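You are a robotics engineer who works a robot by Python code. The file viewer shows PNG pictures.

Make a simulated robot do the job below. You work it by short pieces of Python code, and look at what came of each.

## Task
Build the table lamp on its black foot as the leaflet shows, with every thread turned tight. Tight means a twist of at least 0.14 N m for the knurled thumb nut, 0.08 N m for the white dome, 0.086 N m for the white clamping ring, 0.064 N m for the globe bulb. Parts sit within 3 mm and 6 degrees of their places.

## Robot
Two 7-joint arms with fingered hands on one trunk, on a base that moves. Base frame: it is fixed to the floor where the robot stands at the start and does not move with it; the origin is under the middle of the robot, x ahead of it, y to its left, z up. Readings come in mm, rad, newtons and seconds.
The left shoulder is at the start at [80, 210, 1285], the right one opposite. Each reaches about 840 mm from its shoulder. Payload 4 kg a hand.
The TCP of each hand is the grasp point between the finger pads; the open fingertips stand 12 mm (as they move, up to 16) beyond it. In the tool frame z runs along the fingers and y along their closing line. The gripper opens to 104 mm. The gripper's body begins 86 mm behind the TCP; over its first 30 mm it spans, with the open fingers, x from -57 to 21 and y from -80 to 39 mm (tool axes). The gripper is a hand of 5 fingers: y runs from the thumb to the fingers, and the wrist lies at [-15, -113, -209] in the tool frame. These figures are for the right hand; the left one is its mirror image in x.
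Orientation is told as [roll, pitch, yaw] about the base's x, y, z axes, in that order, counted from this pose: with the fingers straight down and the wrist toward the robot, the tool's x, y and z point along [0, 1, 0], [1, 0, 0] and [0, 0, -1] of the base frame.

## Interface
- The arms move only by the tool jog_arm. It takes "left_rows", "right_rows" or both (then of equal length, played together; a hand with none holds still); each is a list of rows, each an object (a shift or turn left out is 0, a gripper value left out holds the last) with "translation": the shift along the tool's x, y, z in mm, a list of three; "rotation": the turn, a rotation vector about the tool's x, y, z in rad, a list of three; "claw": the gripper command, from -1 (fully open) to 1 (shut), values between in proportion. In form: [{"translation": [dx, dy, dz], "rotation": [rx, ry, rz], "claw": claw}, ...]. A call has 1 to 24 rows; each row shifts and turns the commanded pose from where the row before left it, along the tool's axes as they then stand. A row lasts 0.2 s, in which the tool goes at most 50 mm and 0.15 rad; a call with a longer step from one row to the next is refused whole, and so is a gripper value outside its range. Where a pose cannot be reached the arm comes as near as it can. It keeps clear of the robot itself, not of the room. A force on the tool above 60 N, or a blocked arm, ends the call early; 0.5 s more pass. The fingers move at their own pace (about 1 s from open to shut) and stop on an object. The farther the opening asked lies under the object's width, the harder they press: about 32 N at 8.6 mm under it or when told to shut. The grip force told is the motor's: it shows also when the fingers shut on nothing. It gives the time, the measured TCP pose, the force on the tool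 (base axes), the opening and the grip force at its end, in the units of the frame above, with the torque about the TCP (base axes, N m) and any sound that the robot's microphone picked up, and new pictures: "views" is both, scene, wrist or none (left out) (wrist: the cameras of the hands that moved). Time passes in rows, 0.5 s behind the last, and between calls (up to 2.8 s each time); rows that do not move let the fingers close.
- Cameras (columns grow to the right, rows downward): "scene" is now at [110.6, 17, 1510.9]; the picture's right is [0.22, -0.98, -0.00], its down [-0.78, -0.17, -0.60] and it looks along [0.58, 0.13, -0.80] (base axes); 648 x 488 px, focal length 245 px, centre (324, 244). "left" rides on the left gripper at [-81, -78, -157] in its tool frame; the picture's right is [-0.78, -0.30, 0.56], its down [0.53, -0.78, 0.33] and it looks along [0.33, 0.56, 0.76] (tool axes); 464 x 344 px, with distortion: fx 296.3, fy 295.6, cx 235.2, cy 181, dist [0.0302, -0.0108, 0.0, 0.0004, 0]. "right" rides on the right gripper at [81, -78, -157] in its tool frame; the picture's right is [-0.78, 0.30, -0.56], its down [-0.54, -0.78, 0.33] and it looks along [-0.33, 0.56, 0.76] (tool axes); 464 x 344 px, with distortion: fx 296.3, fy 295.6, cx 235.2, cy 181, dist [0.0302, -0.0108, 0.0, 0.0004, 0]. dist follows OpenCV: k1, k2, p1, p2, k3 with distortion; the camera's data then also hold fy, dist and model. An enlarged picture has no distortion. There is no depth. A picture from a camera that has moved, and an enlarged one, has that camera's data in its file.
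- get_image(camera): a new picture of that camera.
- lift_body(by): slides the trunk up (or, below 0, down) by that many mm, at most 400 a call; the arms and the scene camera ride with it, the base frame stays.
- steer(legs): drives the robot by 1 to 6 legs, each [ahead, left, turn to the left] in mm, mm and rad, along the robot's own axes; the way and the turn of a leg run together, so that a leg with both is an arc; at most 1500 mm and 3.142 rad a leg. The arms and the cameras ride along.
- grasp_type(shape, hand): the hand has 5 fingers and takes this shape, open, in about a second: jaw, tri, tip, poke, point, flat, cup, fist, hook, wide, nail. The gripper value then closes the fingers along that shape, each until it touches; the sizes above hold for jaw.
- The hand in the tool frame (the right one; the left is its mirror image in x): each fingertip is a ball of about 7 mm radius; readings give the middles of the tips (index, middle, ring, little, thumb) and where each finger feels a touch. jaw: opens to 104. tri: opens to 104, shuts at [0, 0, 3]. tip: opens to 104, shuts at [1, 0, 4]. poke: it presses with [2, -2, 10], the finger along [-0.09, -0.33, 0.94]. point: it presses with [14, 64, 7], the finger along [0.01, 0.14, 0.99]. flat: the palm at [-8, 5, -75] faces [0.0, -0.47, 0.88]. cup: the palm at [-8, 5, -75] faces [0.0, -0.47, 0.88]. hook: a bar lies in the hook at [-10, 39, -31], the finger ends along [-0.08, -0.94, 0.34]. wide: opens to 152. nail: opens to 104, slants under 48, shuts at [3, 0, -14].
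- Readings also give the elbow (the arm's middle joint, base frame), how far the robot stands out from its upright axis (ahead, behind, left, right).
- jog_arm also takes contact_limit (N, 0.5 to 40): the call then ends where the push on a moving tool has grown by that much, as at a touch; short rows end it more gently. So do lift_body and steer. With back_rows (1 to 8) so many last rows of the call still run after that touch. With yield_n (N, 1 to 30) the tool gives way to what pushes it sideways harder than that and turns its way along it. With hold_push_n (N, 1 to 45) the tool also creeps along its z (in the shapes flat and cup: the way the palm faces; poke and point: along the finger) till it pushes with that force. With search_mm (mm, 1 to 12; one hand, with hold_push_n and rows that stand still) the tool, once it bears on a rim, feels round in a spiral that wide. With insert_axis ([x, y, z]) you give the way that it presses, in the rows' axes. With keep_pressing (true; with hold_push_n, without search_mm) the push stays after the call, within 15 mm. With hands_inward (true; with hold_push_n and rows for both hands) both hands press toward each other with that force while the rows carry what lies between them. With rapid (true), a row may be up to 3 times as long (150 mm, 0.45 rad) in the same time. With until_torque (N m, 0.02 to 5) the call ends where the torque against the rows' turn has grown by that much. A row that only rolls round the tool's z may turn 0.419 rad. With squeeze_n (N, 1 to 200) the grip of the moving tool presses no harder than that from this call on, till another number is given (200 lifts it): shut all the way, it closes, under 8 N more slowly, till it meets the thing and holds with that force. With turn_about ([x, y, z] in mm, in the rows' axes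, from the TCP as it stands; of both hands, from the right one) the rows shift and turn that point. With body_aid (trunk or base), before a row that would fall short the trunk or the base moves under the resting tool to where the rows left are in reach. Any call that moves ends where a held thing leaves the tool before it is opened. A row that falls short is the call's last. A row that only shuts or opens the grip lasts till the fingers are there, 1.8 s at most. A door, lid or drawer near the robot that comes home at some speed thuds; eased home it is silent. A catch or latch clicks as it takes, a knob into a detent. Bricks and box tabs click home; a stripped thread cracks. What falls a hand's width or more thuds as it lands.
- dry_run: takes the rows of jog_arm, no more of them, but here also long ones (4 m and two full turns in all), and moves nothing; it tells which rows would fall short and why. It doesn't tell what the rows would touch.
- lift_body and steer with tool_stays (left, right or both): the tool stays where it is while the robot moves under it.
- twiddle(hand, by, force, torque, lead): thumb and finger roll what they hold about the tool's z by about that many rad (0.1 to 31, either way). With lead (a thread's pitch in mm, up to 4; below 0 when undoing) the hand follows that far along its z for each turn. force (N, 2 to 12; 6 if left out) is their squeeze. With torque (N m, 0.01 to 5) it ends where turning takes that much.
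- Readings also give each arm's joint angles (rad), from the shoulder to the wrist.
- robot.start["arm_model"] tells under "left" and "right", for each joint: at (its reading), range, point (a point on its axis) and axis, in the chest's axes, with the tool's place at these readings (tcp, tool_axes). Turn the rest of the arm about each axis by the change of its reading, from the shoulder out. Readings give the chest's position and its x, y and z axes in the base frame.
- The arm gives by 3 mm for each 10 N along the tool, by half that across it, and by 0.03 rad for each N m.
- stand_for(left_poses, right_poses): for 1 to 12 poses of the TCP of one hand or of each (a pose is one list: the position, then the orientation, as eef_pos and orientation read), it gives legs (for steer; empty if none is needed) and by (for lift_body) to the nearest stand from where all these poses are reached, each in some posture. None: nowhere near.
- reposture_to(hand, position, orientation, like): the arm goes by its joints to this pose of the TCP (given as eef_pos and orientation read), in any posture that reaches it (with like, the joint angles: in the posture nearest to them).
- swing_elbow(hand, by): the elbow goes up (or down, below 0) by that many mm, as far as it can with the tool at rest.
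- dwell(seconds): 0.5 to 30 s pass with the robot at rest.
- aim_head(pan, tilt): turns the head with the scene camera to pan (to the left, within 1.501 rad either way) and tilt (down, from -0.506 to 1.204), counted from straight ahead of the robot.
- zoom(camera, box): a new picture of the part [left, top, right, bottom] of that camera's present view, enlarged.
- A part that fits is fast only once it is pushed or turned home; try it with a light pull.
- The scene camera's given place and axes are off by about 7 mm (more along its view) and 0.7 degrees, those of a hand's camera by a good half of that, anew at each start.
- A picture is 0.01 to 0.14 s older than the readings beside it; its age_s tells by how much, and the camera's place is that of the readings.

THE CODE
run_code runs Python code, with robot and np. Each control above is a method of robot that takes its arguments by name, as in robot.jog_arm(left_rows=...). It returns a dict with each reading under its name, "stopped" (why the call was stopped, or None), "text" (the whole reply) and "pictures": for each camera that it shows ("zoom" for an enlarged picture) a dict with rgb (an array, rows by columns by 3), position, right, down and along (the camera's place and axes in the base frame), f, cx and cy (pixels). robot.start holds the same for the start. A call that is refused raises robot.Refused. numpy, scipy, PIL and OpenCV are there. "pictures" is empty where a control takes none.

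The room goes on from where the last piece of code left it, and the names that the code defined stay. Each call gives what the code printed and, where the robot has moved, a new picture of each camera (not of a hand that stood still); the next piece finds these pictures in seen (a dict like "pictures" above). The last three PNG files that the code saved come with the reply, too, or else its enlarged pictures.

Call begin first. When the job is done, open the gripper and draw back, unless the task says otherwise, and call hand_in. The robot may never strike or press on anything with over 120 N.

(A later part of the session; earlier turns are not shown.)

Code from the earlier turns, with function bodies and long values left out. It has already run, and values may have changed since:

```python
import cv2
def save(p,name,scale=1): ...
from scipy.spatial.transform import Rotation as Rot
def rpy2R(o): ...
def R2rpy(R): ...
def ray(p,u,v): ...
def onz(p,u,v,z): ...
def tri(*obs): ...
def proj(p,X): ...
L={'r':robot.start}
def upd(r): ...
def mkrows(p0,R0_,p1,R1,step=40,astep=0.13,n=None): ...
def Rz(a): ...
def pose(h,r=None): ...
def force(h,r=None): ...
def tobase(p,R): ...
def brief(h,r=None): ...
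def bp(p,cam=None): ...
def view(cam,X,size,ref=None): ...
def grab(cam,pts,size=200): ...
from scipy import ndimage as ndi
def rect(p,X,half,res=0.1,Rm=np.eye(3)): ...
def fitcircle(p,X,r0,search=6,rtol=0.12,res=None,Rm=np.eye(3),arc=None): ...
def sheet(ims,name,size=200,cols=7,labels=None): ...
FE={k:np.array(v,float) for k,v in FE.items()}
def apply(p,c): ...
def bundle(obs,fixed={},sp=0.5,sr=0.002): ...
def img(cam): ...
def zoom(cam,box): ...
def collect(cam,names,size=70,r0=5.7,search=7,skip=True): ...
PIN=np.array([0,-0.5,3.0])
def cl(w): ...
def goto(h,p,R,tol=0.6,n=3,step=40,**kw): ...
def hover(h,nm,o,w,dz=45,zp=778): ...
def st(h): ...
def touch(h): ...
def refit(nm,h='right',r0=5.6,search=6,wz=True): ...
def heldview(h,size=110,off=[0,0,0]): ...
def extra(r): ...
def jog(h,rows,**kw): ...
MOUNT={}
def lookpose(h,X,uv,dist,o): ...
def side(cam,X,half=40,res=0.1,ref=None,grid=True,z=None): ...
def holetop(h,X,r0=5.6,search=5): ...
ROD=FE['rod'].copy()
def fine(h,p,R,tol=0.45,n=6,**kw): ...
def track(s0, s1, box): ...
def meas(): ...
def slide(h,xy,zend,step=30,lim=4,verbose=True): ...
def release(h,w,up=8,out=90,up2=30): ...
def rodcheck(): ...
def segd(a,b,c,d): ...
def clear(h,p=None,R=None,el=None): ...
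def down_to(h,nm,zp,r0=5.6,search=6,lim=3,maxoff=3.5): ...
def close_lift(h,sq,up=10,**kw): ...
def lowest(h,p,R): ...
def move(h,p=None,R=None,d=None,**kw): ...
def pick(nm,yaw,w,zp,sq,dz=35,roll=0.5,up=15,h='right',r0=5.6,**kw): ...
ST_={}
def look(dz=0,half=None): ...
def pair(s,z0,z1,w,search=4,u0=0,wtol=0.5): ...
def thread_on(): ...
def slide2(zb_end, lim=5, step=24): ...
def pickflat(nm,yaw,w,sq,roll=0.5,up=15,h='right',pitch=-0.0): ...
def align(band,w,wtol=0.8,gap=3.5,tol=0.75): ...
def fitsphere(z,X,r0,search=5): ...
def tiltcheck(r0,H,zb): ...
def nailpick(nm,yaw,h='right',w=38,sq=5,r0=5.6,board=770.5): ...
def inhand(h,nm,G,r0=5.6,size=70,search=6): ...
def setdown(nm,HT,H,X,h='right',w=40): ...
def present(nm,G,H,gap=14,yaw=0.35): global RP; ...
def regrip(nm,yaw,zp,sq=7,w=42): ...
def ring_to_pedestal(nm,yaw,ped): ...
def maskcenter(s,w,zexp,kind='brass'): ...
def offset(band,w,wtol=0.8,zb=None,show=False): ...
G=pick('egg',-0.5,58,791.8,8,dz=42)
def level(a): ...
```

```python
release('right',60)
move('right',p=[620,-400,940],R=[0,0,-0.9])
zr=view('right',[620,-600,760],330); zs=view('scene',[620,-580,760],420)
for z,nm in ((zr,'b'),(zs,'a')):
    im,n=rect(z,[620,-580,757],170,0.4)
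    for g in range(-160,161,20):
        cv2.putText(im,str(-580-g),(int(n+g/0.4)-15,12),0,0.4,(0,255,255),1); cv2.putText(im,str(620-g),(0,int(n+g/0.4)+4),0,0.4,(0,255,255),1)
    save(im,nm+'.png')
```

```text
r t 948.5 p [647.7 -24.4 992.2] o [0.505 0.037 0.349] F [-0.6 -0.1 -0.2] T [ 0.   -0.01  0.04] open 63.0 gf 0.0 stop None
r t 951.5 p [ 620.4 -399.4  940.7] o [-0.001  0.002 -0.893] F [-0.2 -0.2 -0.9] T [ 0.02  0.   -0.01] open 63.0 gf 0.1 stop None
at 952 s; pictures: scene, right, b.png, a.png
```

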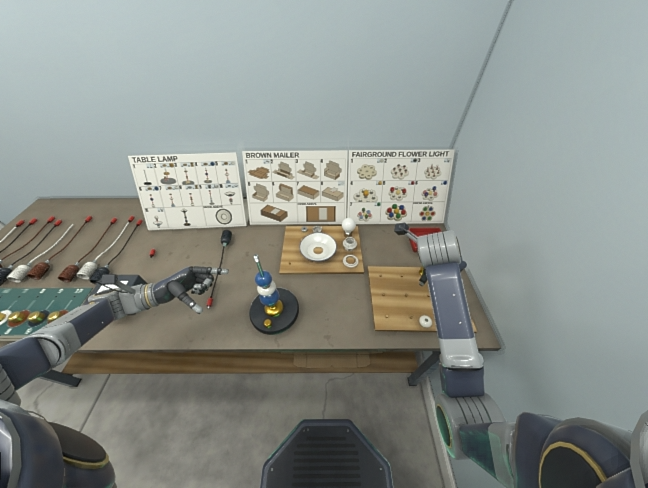

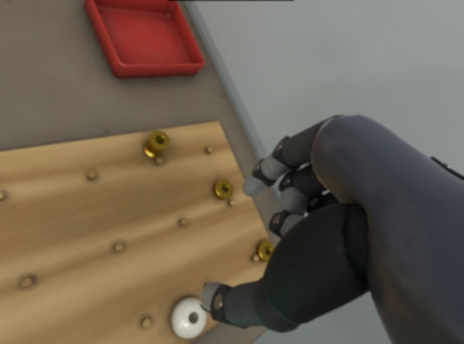

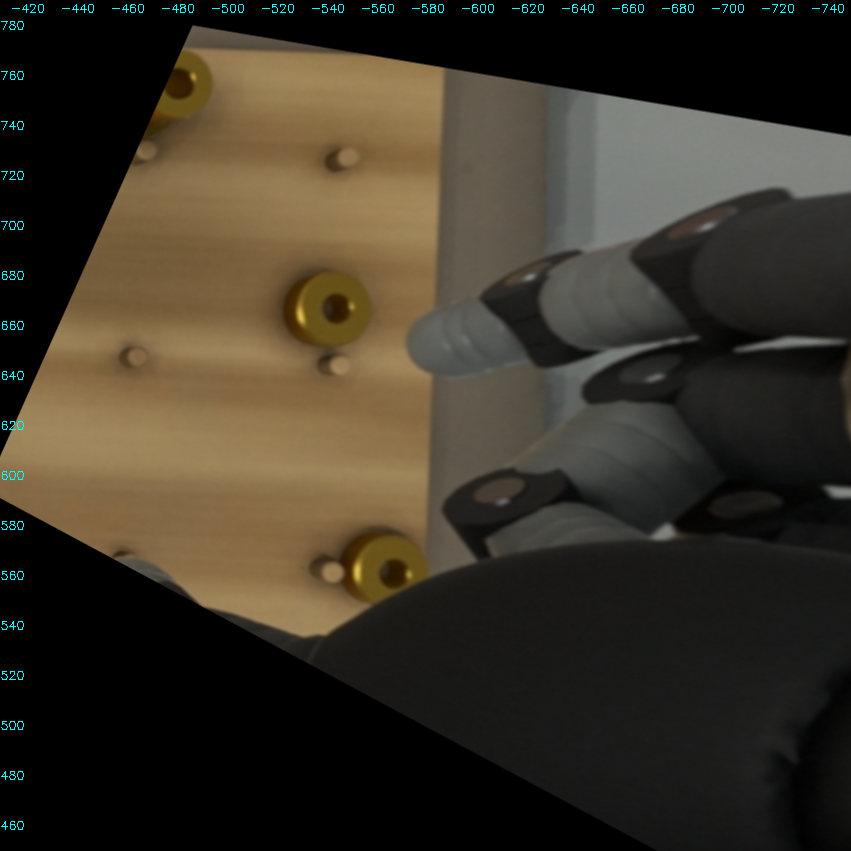

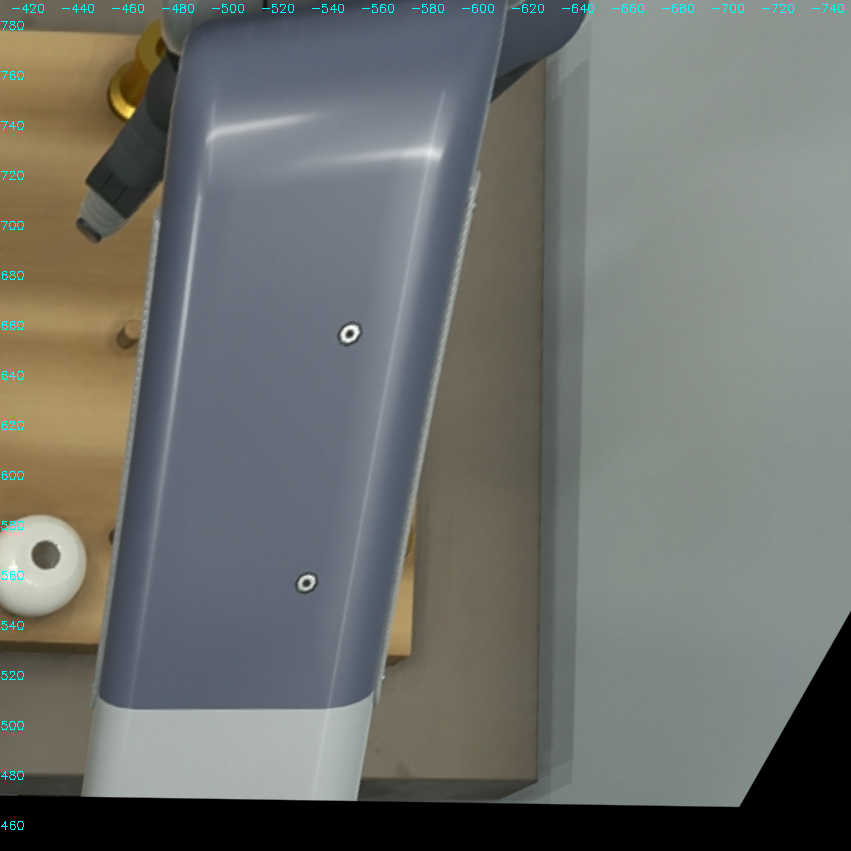

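```python
if ring_to_pedestal('ring3',-0.9,'bun2'):
    move('right',p=[553,-414,845],R=[0.5,0,-0.4],step=15)
    refit('ring3'); print(FE['ring3'])
    save(view('right',FE['ring3'],100),'b.png',1.3)
```

```text
seen ring3 [-0.7  0.4  0. ] r 5.44 sc 0.92
r t 962.4 p [ 661.7 -526.2  765.1] o [-0.001 -0.005 -0.901] F [ 0.6 -0.1  1.6] T [-0.03 -0.05  0.04] open 40.1 gf 0.0 stop stopped in row 7 (right hand): the force on the tool changed by as much as was asked; the commanded pose now lies on the row's line, as far along as the tool got
   touch [[5.8, 23.3, -5.9], None, None, None, None] tips [2.0, 27.0, -14.2] [2.1, -27.3, -14.5]
r t 964.2 p [ 662.3 -526.8  765.4] o [-0.001 -0.005 -0.901] F [-0.5  1.6  3.7] T [ 0.01 -0.03  0.04] open 23.3 gf 5.3 stop None
   touch [[2.7, 13.1, -12.3], None, None, None, [2.5, -15.1, -13.2]] tips [2.5, 18.1, -14.3] [3.3, -19.0, -15.2]
r t 966.2 p [ 662.5 -528.4  777.8] o [ 0.002 -0.005 -0.903] F [ 0.4  0.1 -0.5] T [-0.02 -0.   -0.01] open 22.8 gf 5.0 stop None
   touch [[1.9, 13.2, -13.2], None, None, None, [2.9, -14.3, -14.8]] tips [1.9, 17.9, -13.9] [3.3, -19.0, -15.2]
r t 967.7 p [ 662.5 -527.8  778.1] o [ 0.001 -0.002 -0.902] F [-0.8  0.   0. ] T [0.   0.03 0.  ] open 22.8 gf 5.6 stop None
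   in hand [-2.   1.8  0. ] r 5.88 sc 0.87
[  4.033  -0.694 -15.248]
r t 972.1 p [ 550.2 -417.   793.5] o [ 0.001 -0.002 -0.902] F [-0.3 -0.1  0.4] T [-0.03  0.   -0.01] open 22.9 gf 5.3 stop None
   touch [[1.8, 12.9, -14.0], None, None, None, [3.2, -13.2, -16.5]] tips [2.9, 17.5, -14.1] [2.7, -20.7, -15.0]
r t 974.9 p [ 549.3 -417.7  786.3] o [ 0.001 -0.002 -0.902] F [-0.   0.2  1.5] T [ 0.01 -0.    0.01] open 23.0 gf 4.6 stop stopped in row 10 (right hand): the force on the tool changed by as much as was asked; the commanded pose now lies on the row's line, as far along as the tool got
   touch [[2.2, 13.1, -13.5], None, None, None, [2.6, -14.4, -15.9]] tips [2.9, 17.5, -14.1] [2.7, -20.7, -15.0]
   z vs plan 1.7
r t 981.3 p [ 551.9 -416.4  846. ] o [ 0.499  0.003 -0.401] F [ 0.  -0.4 -0.6] T [-0.   -0.01  0.01] open 95.4 gf 0.1 stop None
   ring3 right [-1. -1.  0.] r 5.57 sc 0.88
   ring3 scene [-0.8 -0.3  0. ] r 5.49 sc 0.71
[ 551.711 -414.877  799.819]
at 985 s; pictures: scene, right, b.png
```

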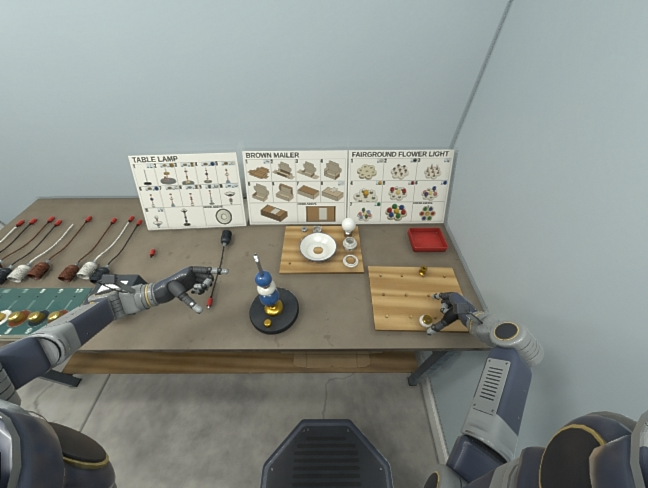

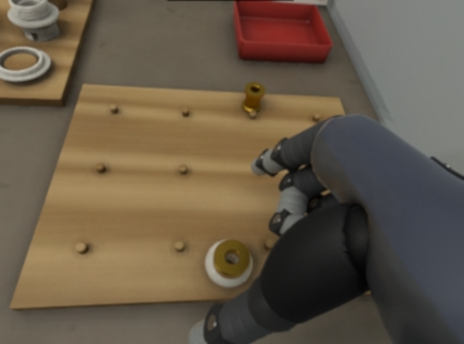

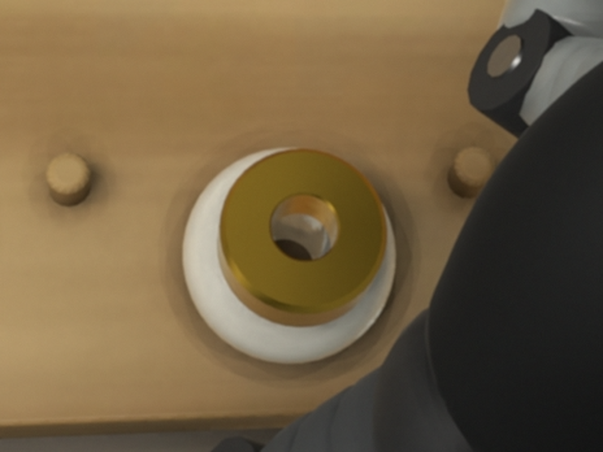

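```python
def picpose(z,h):
    t,M=MOUNT[h]; Rc=np.stack([z['right'],z['down'],z['along']],1)@M.T; return z['position']-Rc@t,Rc
def down_to(h,nm,zp,r0=5.6,search=6,lim=3,maxoff=3.5,pin=None):
    pin=PIN if pin is None else pin
    f=collect(h,[nm],search=search,skip=False,r0=r0)[0]
    off=f['X']-FE[nm]; print('   seen',nm,off.round(1),'r %.2f sc %.2f'%(f['r'],f['score']))
    if f['score']<0.7 or np.linalg.norm(off)>maxoff:
        print('   NOT AS EXPECTED'); return False
    p,R=picpose(f['pc'],h); p[2]=(p[2]+pose(h)[0][2])/2
    d=np.array([f['X'][0],f['X'][1],zp])-(p+R@pin)
    move(h,d=[d[0],d[1],-3],quiet=True)
    r=move(h,d=[0,0,d[2]+3],step=4,contact_limit=lim,quiet=True)
    f=collect(h,[nm],search=search,skip=False,r0=r0)[0]; p,R=picpose(f['pc'],h); p[2]=(p[2]+pose(h)[0][2])/2
    d=np.array([f['X'][0],f['X'][1],zp])-(p+R@pin); print('   left over',d.round(1),'sc %.2f'%f['score'])
    if f['score']>0.7 and 1.2<np.linalg.norm(d)<4 and not r['stopped']: move(h,d=0.8*d,step=2,contact_limit=lim,quiet=True)
    brief(h); touch(h)
    return True
G=regrip('ring3',-0.4,797.2)
if G is not None and L['r']['right_opening']>20:
    ST_['stack']=972
    s=present('ring3',G,10)
    if align(None,26.8) and thread_on():
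        ok=slide2(972.3); print(ok)
save(heldview('right',110),'b.png',1.3)
```

```text
seen ring3 [-0.1 -0.1  0. ] r 5.65 sc 0.87
   left over [ 2.2 -1.5 -0.3] sc 0.90
r t 992.3 p [ 551.6 -414.8  800.2] o [ 0.499  0.003 -0.401] F [ 0.   0.  -1.3] T [-0.02  0.02  0.03] open 43.9 gf 0.0 stop None
   touch None tips [0.5, 29.0, 3.8] [0.0, -30.0, 3.7]
r t 994.0 p [ 551.6 -414.8  800.2] o [ 0.499  0.003 -0.401] F [-0.5 -0.8  0.4] T [-0.02  0.01 -0.02] open 24.8 gf 7.3 stop None
   touch [[-1.1, 14.0, 4.1], None, None, None, [-0.9, -14.2, 2.4]] tips [0.2, 17.9, 3.9] [-0.2, -20.1, 2.7]
r t 996.2 p [ 552.2 -414.6  811.6] o [ 0.499  0.003 -0.401] F [ 0.2  0.4 -0.2] T [ 0.02  0.04 -0.01] open 23.7 gf 6.7 stop None
   touch [[-1.0, 12.6, 2.9], None, None, None, [-1.0, -14.4, 2.1]] tips [0.2, 17.9, 3.9] [-0.2, -20.1, 2.7]
r t 997.7 p [ 552.1 -414.8  811.6] o [ 0.499  0.003 -0.401] F [-0.5 -0.6 -0.1] T [ 0.   -0.01  0.01] open 23.7 gf 7.4 stop None
   in hand [-1.3  0.7  0. ] r 5.56 sc 0.92
r t 1006.7 p [ 608.3   62.2 1076. ] o [ 0.497 -0.001  0.356] F [-0.1  0.4  0.6] T [-0.03 -0.01  0.01] open 23.6 gf 7.0 stop None
   touch [[-0.7, 14.0, 4.8], None, None, None, [-0.6, -13.9, 1.8]] tips [1.2, 19.5, 4.0] [0.6, -18.8, 3.5]
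   by reading: top-rod [0.13 0.  ] bottom z 1068.1
   right: top-rod [2.04 0.68] lateral -0.10 along [-0.36  0.93] r 5.70 sc 0.93
   scene: top-rod [2.01 0.74] lateral -0.13 along [-0.4   0.92] r 5.54 sc 0.71
   off [1.89 0.91] | left -2.04 (w 26.3 c 1.00) scene 0.08 (c 0.69 0.90) right -0.31 (c 0.94 0.79) zb 1068.2
   off [0.99 0.76] | left -1.15 (w 26.1 c 1.00) scene -0.52 (c 0.69 0.90) right -0.17 (c 0.93 0.63) zb 1058.6
   off [ 0.06 -0.29] | left 0.01 (w 26.1 c 1.00) scene 0.29 (c 0.70 0.90) right 7.00 (c 0.94 0.64) zb 1057.9
r t 1010.4 p [ 605.1   62.7 1054.9] o [ 0.497 -0.003  0.356] F [0.3 1.1 0. ] T [-0.    0.01  0.02] open 23.6 gf 6.8 stop None
   touch [[-0.7, 14.2, 3.7], None, None, None, [-1.1, -14.0, 0.8]] tips [0.4, 17.7, 3.8] [0.6, -18.8, 3.5]
r t 1016.8 p [607.   62.  980.5] o [ 0.498 -0.002  0.357] F [ 0.3 -0.   0.9] T [ 0.05 -0.02  0.  ] open 22.3 gf 6.9 stop stopped in row 6 (right hand): the force on the tool changed by as much as was asked; the commanded pose now lies on the row's line, as far along as the tool got
   1023:[2, 1, -1]/22 998:[-1, -1, 0]/22 978:[0, 0, 0]/22 973:[0, 0, 1]/22
   bottom z 972.6
   touch [[0.3, 13.4, 4.1], None, None, None, [-0.4, -13.7, 3.8]] tips [1.8, 18.0, 3.4] [0.7, -19.5, 3.4]
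True
at 1017 s; pictures: scene, right, a.png, b.png
```

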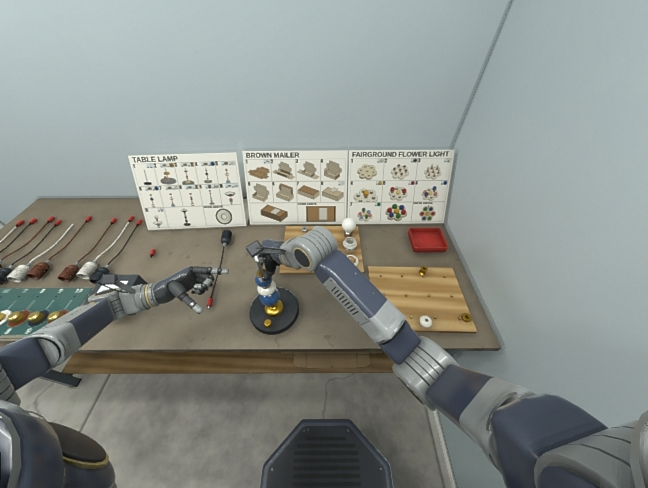

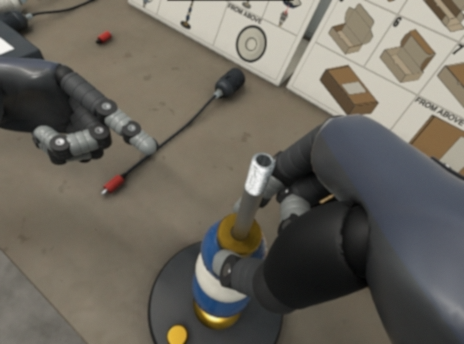

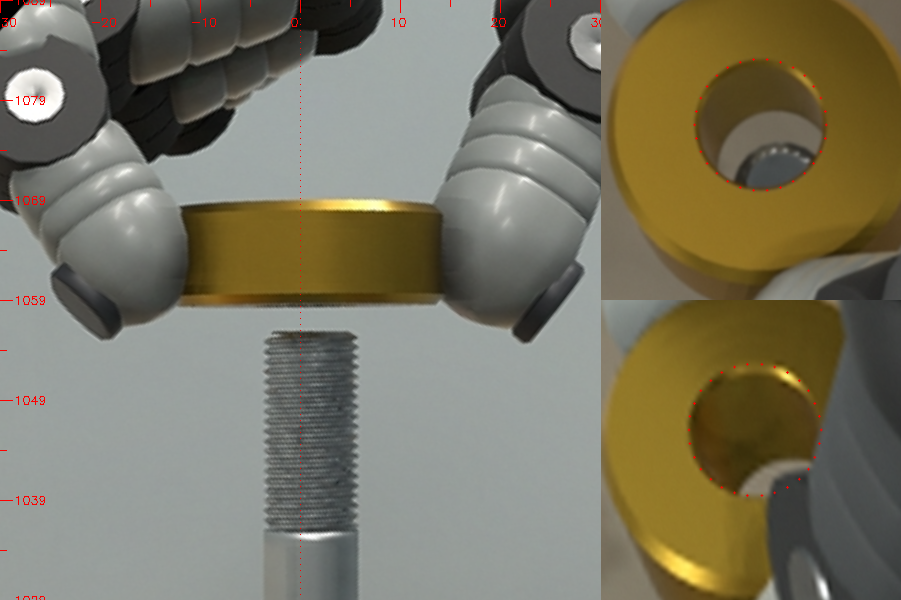

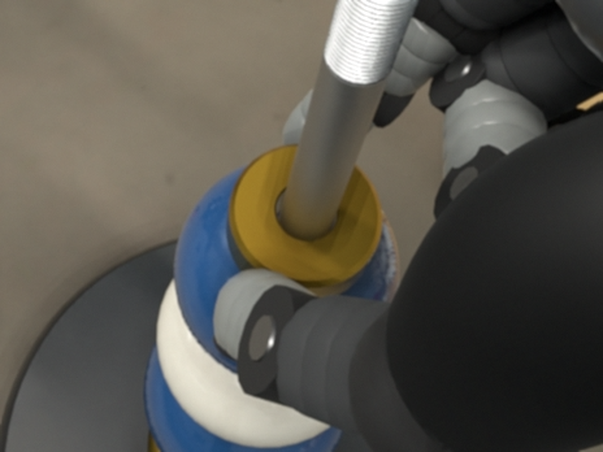

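```python
release('right',44)
G=pick('bun2',-0.3,50,782.3,7,dz=36)
save(heldview('right',100),'b.png',1.3)
if G is not None and L['r']['right_opening']>27:
    ST_['stack']=982
    s=present('bun2',G,20)
```

```text
r t 1023.8 p [ 640.9  -23.4 1021. ] o [0.499 0.    0.355] F [-0.5  0.7  0.6] T [ 0.02 -0.02  0.  ] open 45.1 gf 0.0 stop None
   seen bun2 [-0.2  0.4  0. ] r 5.45 sc 0.99
   left over [ 1.4 -0.4 -0.6] sc 0.99
r t 1033.9 p [ 553.8 -413.5  785.7] o [ 0.503 -0.003 -0.309] F [ 0.1  0.5 -0.9] T [ 0.02 -0.01  0.03] open 50.2 gf 0.0 stop None
   touch None tips [1.5, 31.7, 4.0] [0.0, -33.8, 3.1]
r t 1035.4 p [ 553.7 -413.3  785.7] o [ 0.503 -0.001 -0.309] F [0.2 0.1 0.1] T [ 0.03 -0.    0.  ] open 33.8 gf 7.3 stop None
   touch [[-0.1, 18.1, 3.4], None, None, None, [0.4, -20.0, 4.4]] tips [-0.2, 23.0, 3.2] [-0.2, -25.3, 3.1]
r t 1037.3 p [ 552.6 -414.1  801.4] o [ 0.503 -0.003 -0.304] F [-0.   0.4  0.1] T [-0.02 -0.02  0.  ] open 33.6 gf 6.7 stop None
   touch [[0.2, 18.0, 3.6], None, None, None, [0.1, -20.1, 4.1]] tips [-0.2, 23.0, 3.2] [-0.2, -25.3, 3.1]
r t 1038.8 p [ 552.7 -414.4  801.3] o [ 0.505 -0.005 -0.307] F [1.  0.4 0.3] T [ 0.05 -0.02 -0.01] open 33.6 gf 6.5 stop None
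   in hand [0.3 1.7 0. ] r 5.64 sc 0.98
r t 1048.7 p [ 609.8   60.1 1083.1] o [ 0.498 -0.002  0.341] F [ 1.2 -0.2  0. ] T [ 0.01 -0.02  0.01] open 33.6 gf 7.3 stop None
   touch [[0.8, 17.8, 4.1], None, None, None, [-0.6, -19.6, 4.5]] tips [-0.2, 23.0, 3.2] [-0.2, -25.3, 3.1]
   by reading: top-rod [ 1.49 -1.57] bottom z 1068.9
   right: top-rod [-0.04 -1.46] lateral -1.36 along [-0.34  0.94] r 5.51 sc 0.99
   scene: top-rod [ 0.26 -2.9 ] lateral -2.76 along [-0.4   0.92] r 5.55 sc 0.98
at 1049 s; pictures: scene, right, b.png, a.png
```

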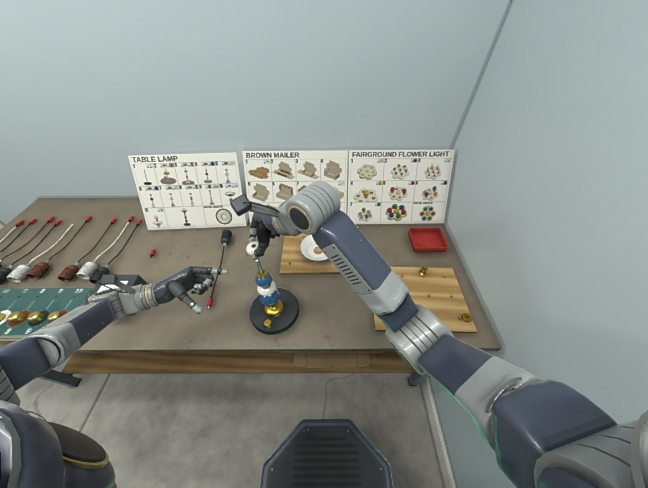

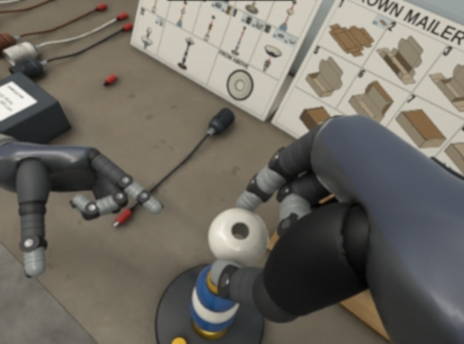

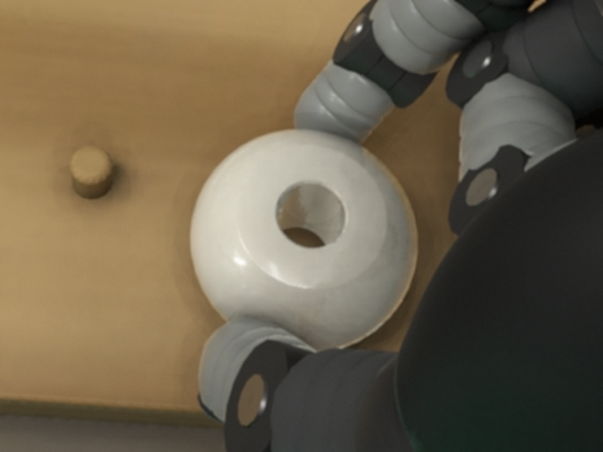

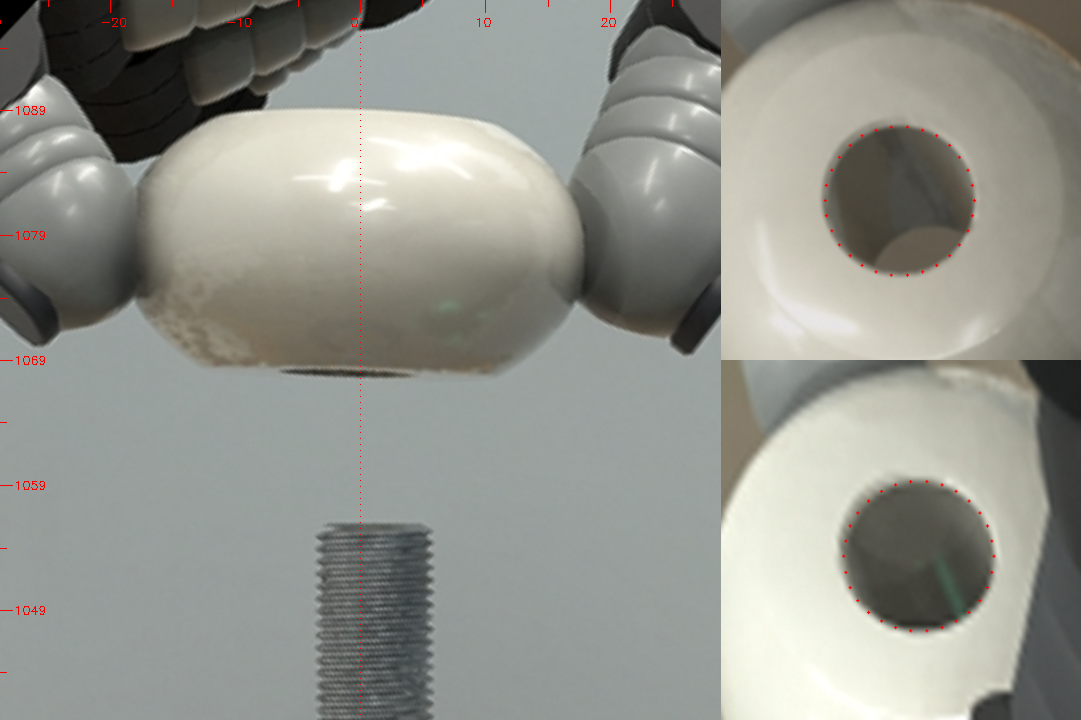

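```python
level(0.025); ST_['dz']=-0.8
if align((2.2,3.2),29.5,wtol=3.5) and thread_on():
    ok=slide2(982.3); print(ok)
save(heldview('right',110),'b.png',1.3)
```

```text
off [ 2.29 -2.63] | left -1.64 (w 27.9 c 0.85) scene 3.33 (c 0.98 0.89) right 8.67 (c 0.99 0.53) zb 1067.6
   off [-0.33 -0.33] | left 0.40 (w 29.3 c 0.86) scene 0.17 (c 0.99 0.89) right -2.80 (c 0.99 0.38) zb 1059.0
r t 1052.4 p [ 606.9   62.8 1060.2] o [0.5   0.026 0.343] F [-0.9 -0.6 -0.4] T [-0.    0.02  0.  ] open 30.1 gf 7.5 stop None
   touch [[0.1, 17.9, 3.7], None, None, None, [-0.7, -20.6, 4.4]] tips [-0.3, 21.6, 4.0] [-0.2, -25.3, 3.1]
r t 1053.9 p [ 605.7   62.7 1046.1] o [0.5   0.026 0.343] F [-1.8 -1.4 -1.7] T [ 0.   -0.02 -0.01] open 27.7 gf 7.2 stop stopped in row 5 (right hand): the force on the tool changed by as much as was asked; the commanded pose now lies on the row's line, as far along as the tool got
   opening changed
   1032:[-2, -1, -2]/28 1011:[-1, -1, 2]/17
   bottom z 1010.7
   touch [[0.8, 3.0, 1.6], None, None, None, [-0.1, -5.3, 1.8]] tips [0.8, 9.8, 1.9] [0.6, -13.2, 2.4]
False
at 1055 s; pictures: scene, right, a.png, b.png
```

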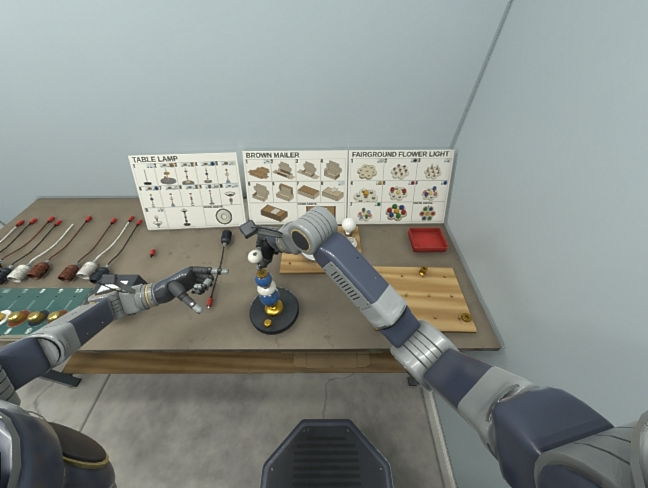

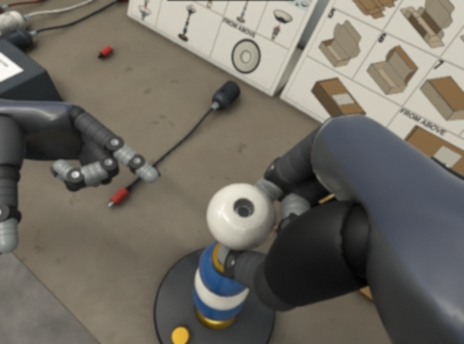

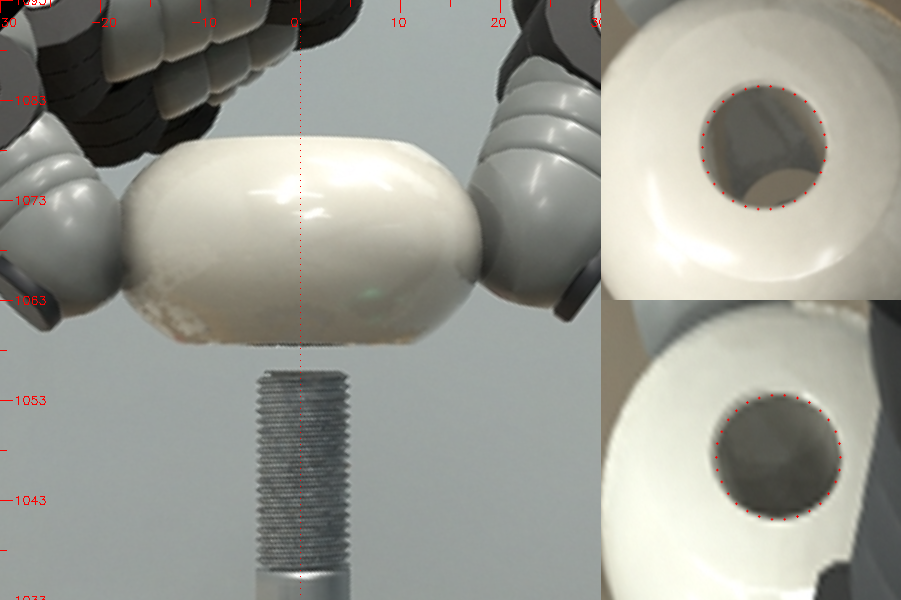

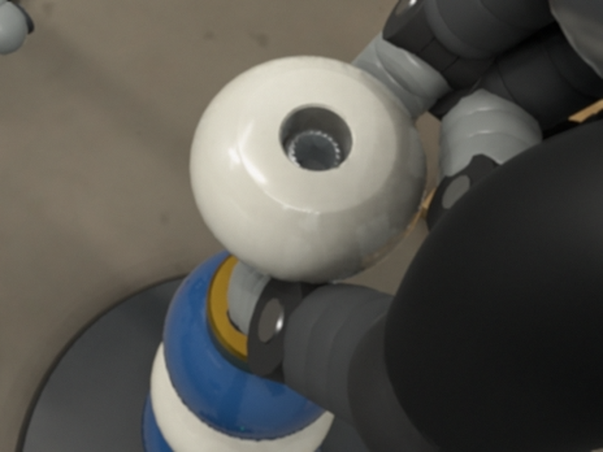

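```python
s=side('left',[ROD[0],ROD[1],1030],50,res=0.12); save(s['im'],'a.png'); print(pair(s,995,1005,9.4))
upd(robot.dwell(seconds=0.5)); brief('right'); touch('right'); brief('left')
```

```text
(np.float64(0.13999999999997303), np.float64(9.399999999999999), np.float64(0.811818940466234))
r t 1055.9 p [ 608.1   61.6 1024.5] o [0.5   0.024 0.343] F [-0.6 -0.6 -0.1] T [ 0.03 -0.03  0.01] open 15.2 gf 3.5 stop None
   touch [None, None, None, None, [6.2, -17.5, -20.6]] tips [1.2, 9.5, 3.3] [0.4, -14.0, 1.2]
l t 1055.9 p [570.3 187.4 960.5] o [-1.45   0.001 -0.304] F [ 0.5 -1.2  0.1] T [0.01 0.02 0.  ] open 98.7 gf 0.1 stop None
at 1056 s; pictures: scene, a.png
```

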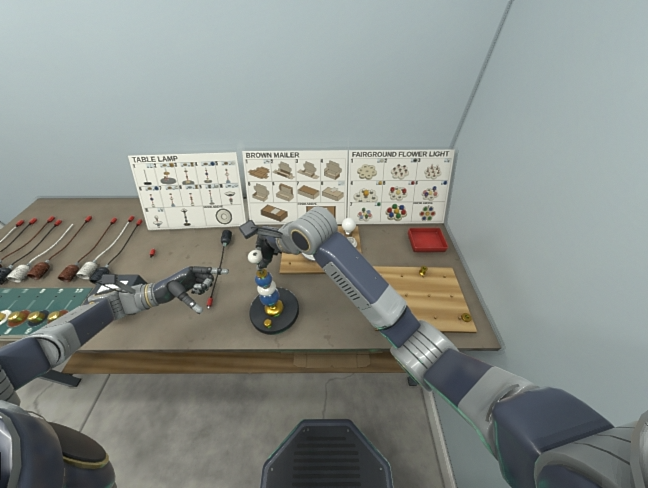

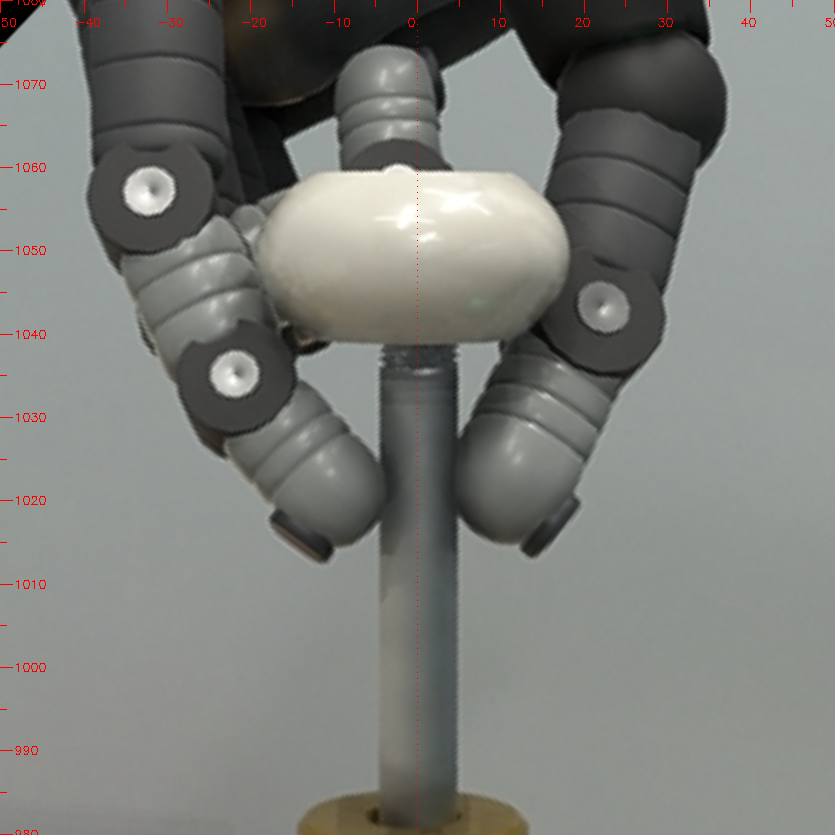

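```python
jog('right',[{'claw':cl(18)},{},{}]); jog('right',[{'claw':cl(24)},{},{}]); brief('right'); touch('right')
s1=side('left',[ROD[0],ROD[1],1020],45,res=0.15)
r=move('right',d=[0,0,-28],step=3,contact_limit=4); touch('right')
s2=side('left',[ROD[0],ROD[1],1010],45,res=0.15); save(np.hstack([s1['im'],s2['im']]),'a.png')
```

```text
r t 1057.8 p [ 608.4   61.6 1024.5] o [0.5   0.024 0.343] F [ 1.2 -1.1 -0.3] T [ 0.01 -0.03  0.01] open 27.5 gf 0.1 stop None
   touch [None, [-2.8, 4.6, -27.8], None, None, None] tips [-0.1, 19.4, 4.8] [0.3, -19.8, 1.4]
r t 1060.2 p [607.7  63.5 994.7] o [0.498 0.024 0.343] F [-0.1 -0.2  0.2] T [-0.01  0.02  0.  ] open 27.5 gf 0.1 stop None
   touch None tips [-0.1, 19.4, 4.8] [0.3, -19.8, 1.4]
at 1060 s; pictures: scene, right, a.png
```

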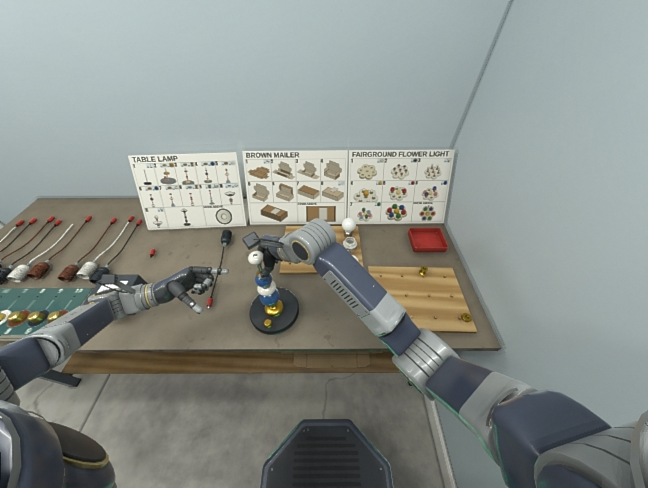

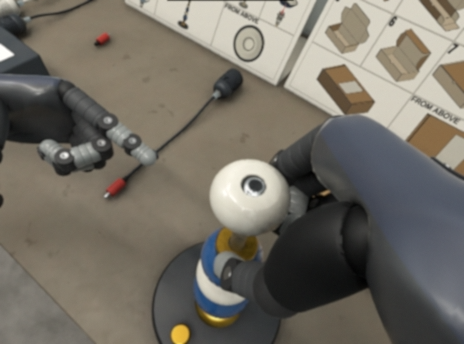

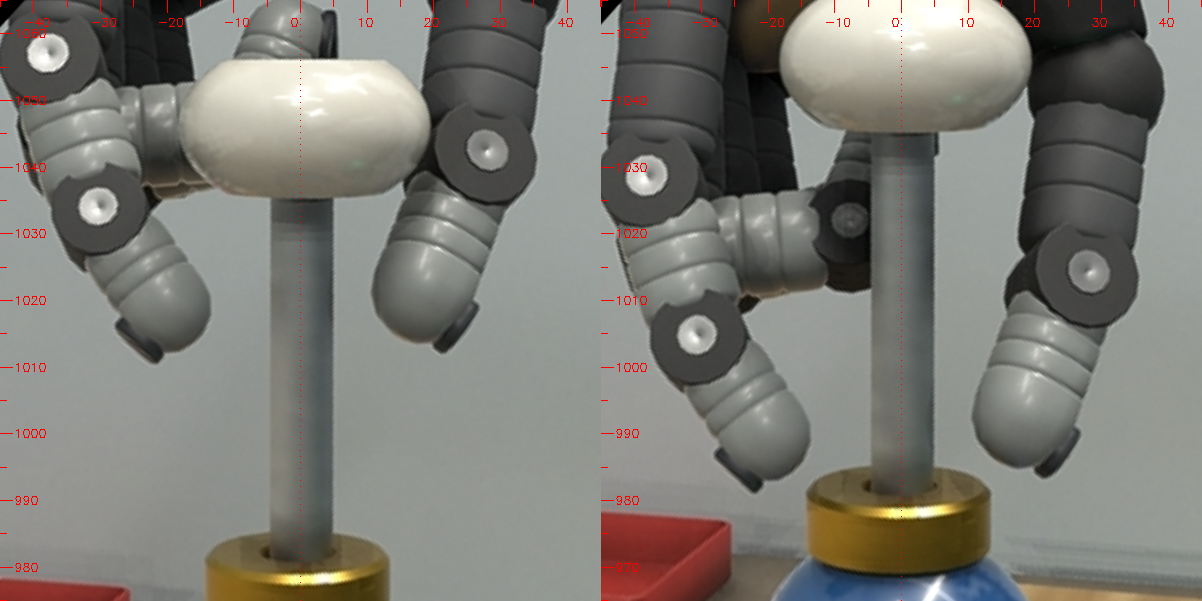

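```python
move('right',d=[0.8,-2.5,0],quiet=True)
r=move('right',d=[0,0,28],step=4,contact_limit=3); touch('right')
jog('right',[{'claw':cl(48)},{}])
p,R=pose('right'); r=move('right',d=[0,0,1050.5-p[2]],step=4,contact_limit=3); touch('right')
FE['bun2']=np.array([ROD[0],ROD[1],1055.3])
f=collect('right',['bun2'],search=4,skip=False)[0]; p,R=picpose(f['pc'],'right'); print(f['X']-ROD,f['r'],f['score'],'pinch-rod',p+R@PIN-ROD)
s1=side('left',[ROD[0],ROD[1],1045],40,res=0.1); save(s1['im'],'a.png'); save(f['vis'],'b.png')
```

```text
r t 1062.5 p [ 607.5   60.9 1024.2] o [0.5   0.024 0.343] F [-0.  -0.1 -0.3] T [ 0.01 -0.    0.  ] open 27.5 gf 0.1 stop None
   touch None tips [-0.1, 19.4, 4.8] [0.3, -19.8, 1.4]
r t 1065.3 p [ 609.2   59.3 1050. ] o [0.5   0.024 0.343] F [ 0.  -0.1  0.3] T [0.   0.   0.03] open 49.8 gf 0.1 stop None
   touch None tips [0.5, 32.3, 3.7] [-0.3, -32.7, 1.3]
[-1.458  1.874  0.081] 5.529287069210032 0.9919739365577698 pinch-rod [  3.254  -1.021 -10.138]
at 1065 s; pictures: scene, right, a.png, b.png
```

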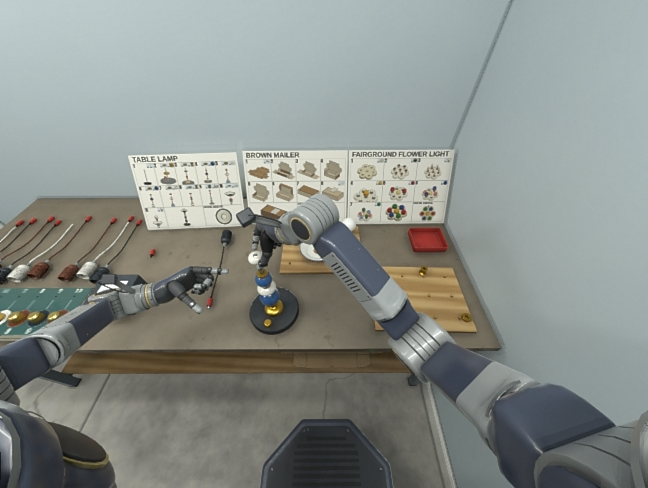

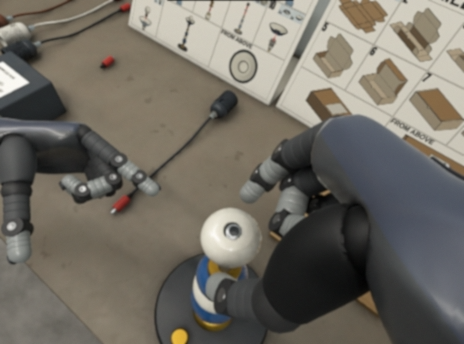

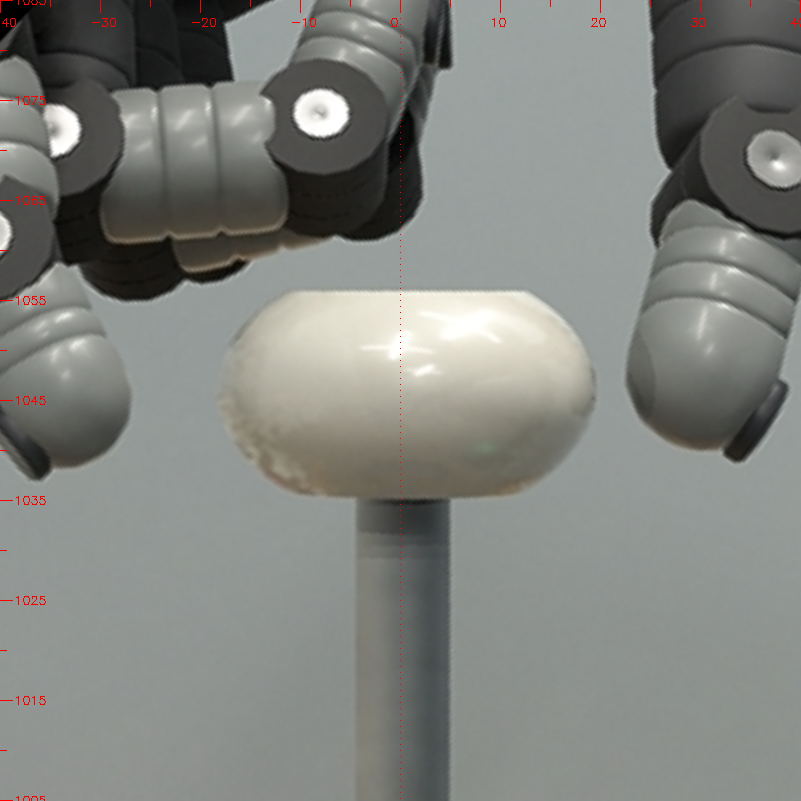

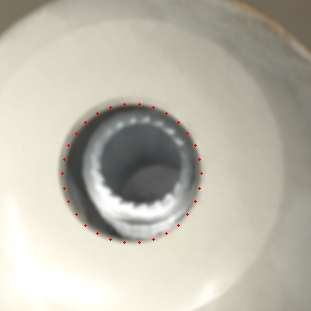

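```python
move('right',d=[-3.6,1.8,0.5],step=2,quiet=True)
r=jog('right',[{'claw':1}],squeeze_n=7); brief('right'); touch('right')
def holerod():
    p,R=pose('right'); X=np.array([ROD[0],ROD[1],1055.3]); z=view('right',X,55)
    a=fitcircle(z,X,5.55,search=4); b=fitcircle(z,a['X'],3.25,search=2); print('   hole-rod',(a['X']-b['X']).round(2),round(a['score'],2),round(b['score'],2)); save(a['vis'],'b.png'); return a['X']-b['X']
d=holerod()
if np.linalg.norm(d)>0.5:
    move('right',d=[-1.2*d[0],-1.2*d[1],0],quiet=True); d=holerod()
r=move('right',d=[0,0,-8],step=1.5,contact_limit=2); touch('right')
s1=side('left',[ROD[0],ROD[1],1040],40,res=0.1); save(s1['im'],'a.png')
```

```text
r t 1067.5 p [ 604.8   60.8 1050.4] o [0.5   0.024 0.343] F [-0.7  0.6  0.7] T [-0.   -0.01  0.02] open 32.7 gf 0.0 stop None
   touch None tips [0.8, 18.9, 2.5] [-0.2, -20.1, 2.1]
   hole-rod [-0.27 -0.13  0.  ] 0.6 0.93
r t 1069.6 p [ 605.4   61.9 1049.1] o [0.498 0.024 0.343] F [-0.2  0.7  0.7] T [ 0.01 -0.02  0.01] open 4.9 gf 6.0 stop stopped in row 3 (right hand): the force on the tool changed by as much as was asked; the commanded pose now lies on the row's line, as far along as the tool got
   touch [[0.1, 4.2, 4.3], None, None, None, [-1.6, -5.1, 2.0]] tips [1.1, 9.2, 3.7] [0.5, -10.3, 3.2]
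at 1070 s; pictures: scene, right, b.png, a.png
```

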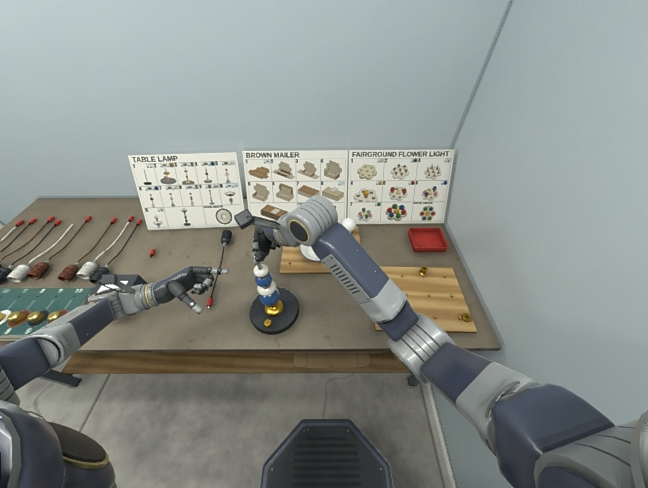

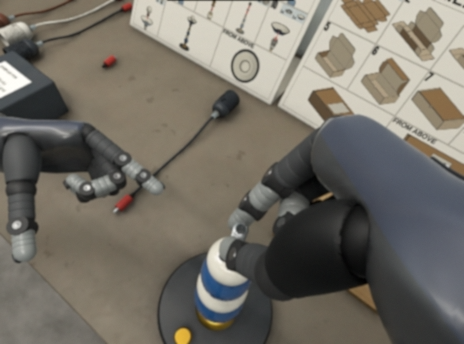

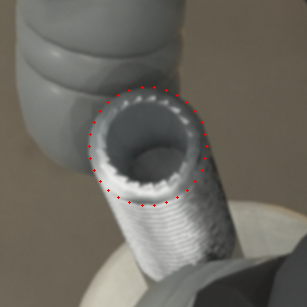

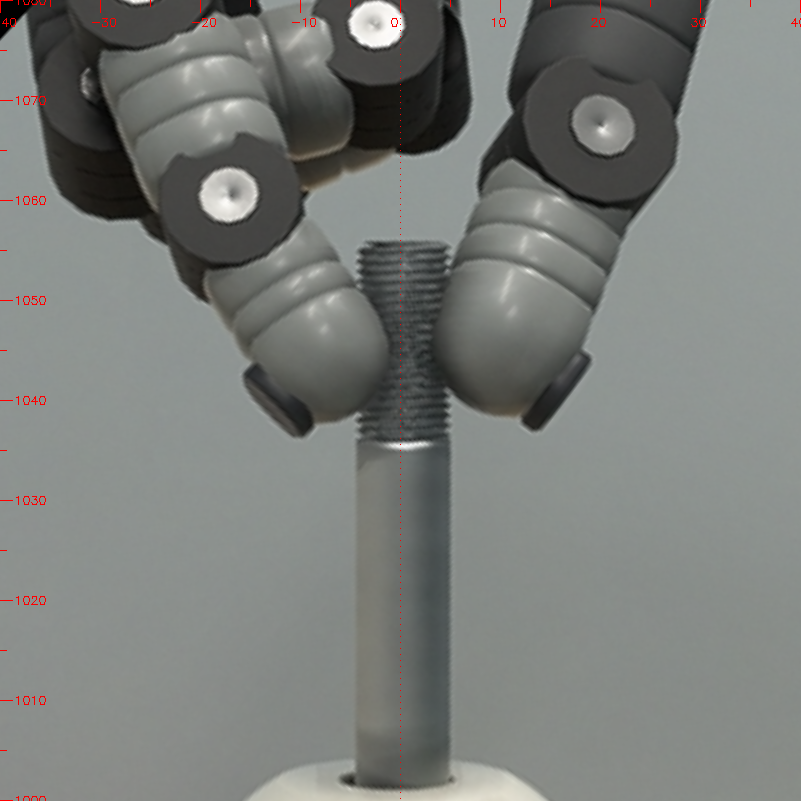

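```python
release('right',40)
rodcheck()
s1=side('left',[ROD[0],ROD[1],990],70,res=0.16); save(s1['im'],'a.png'); print(pair(s1,1010,1030,9.4))
save(view('scene',[ROD[0],ROD[1],930],260),'c.png',1.3)
```

```text
r t 1076.5 p [ 641.3  -25.9 1088.7] o [0.5   0.022 0.343] F [-0.1  0.5 -0.6] T [-0.02 -0.01  0.  ] open 42.7 gf 0.1 stop None
rod top (scene) [-0.22 -0.16  0.  ] 0.95
(np.float64(0.16999999999997328), np.float64(9.299999999999999), np.float64(0.9225493319778373))
at 1077 s; pictures: scene, right, a.png, c.png
```

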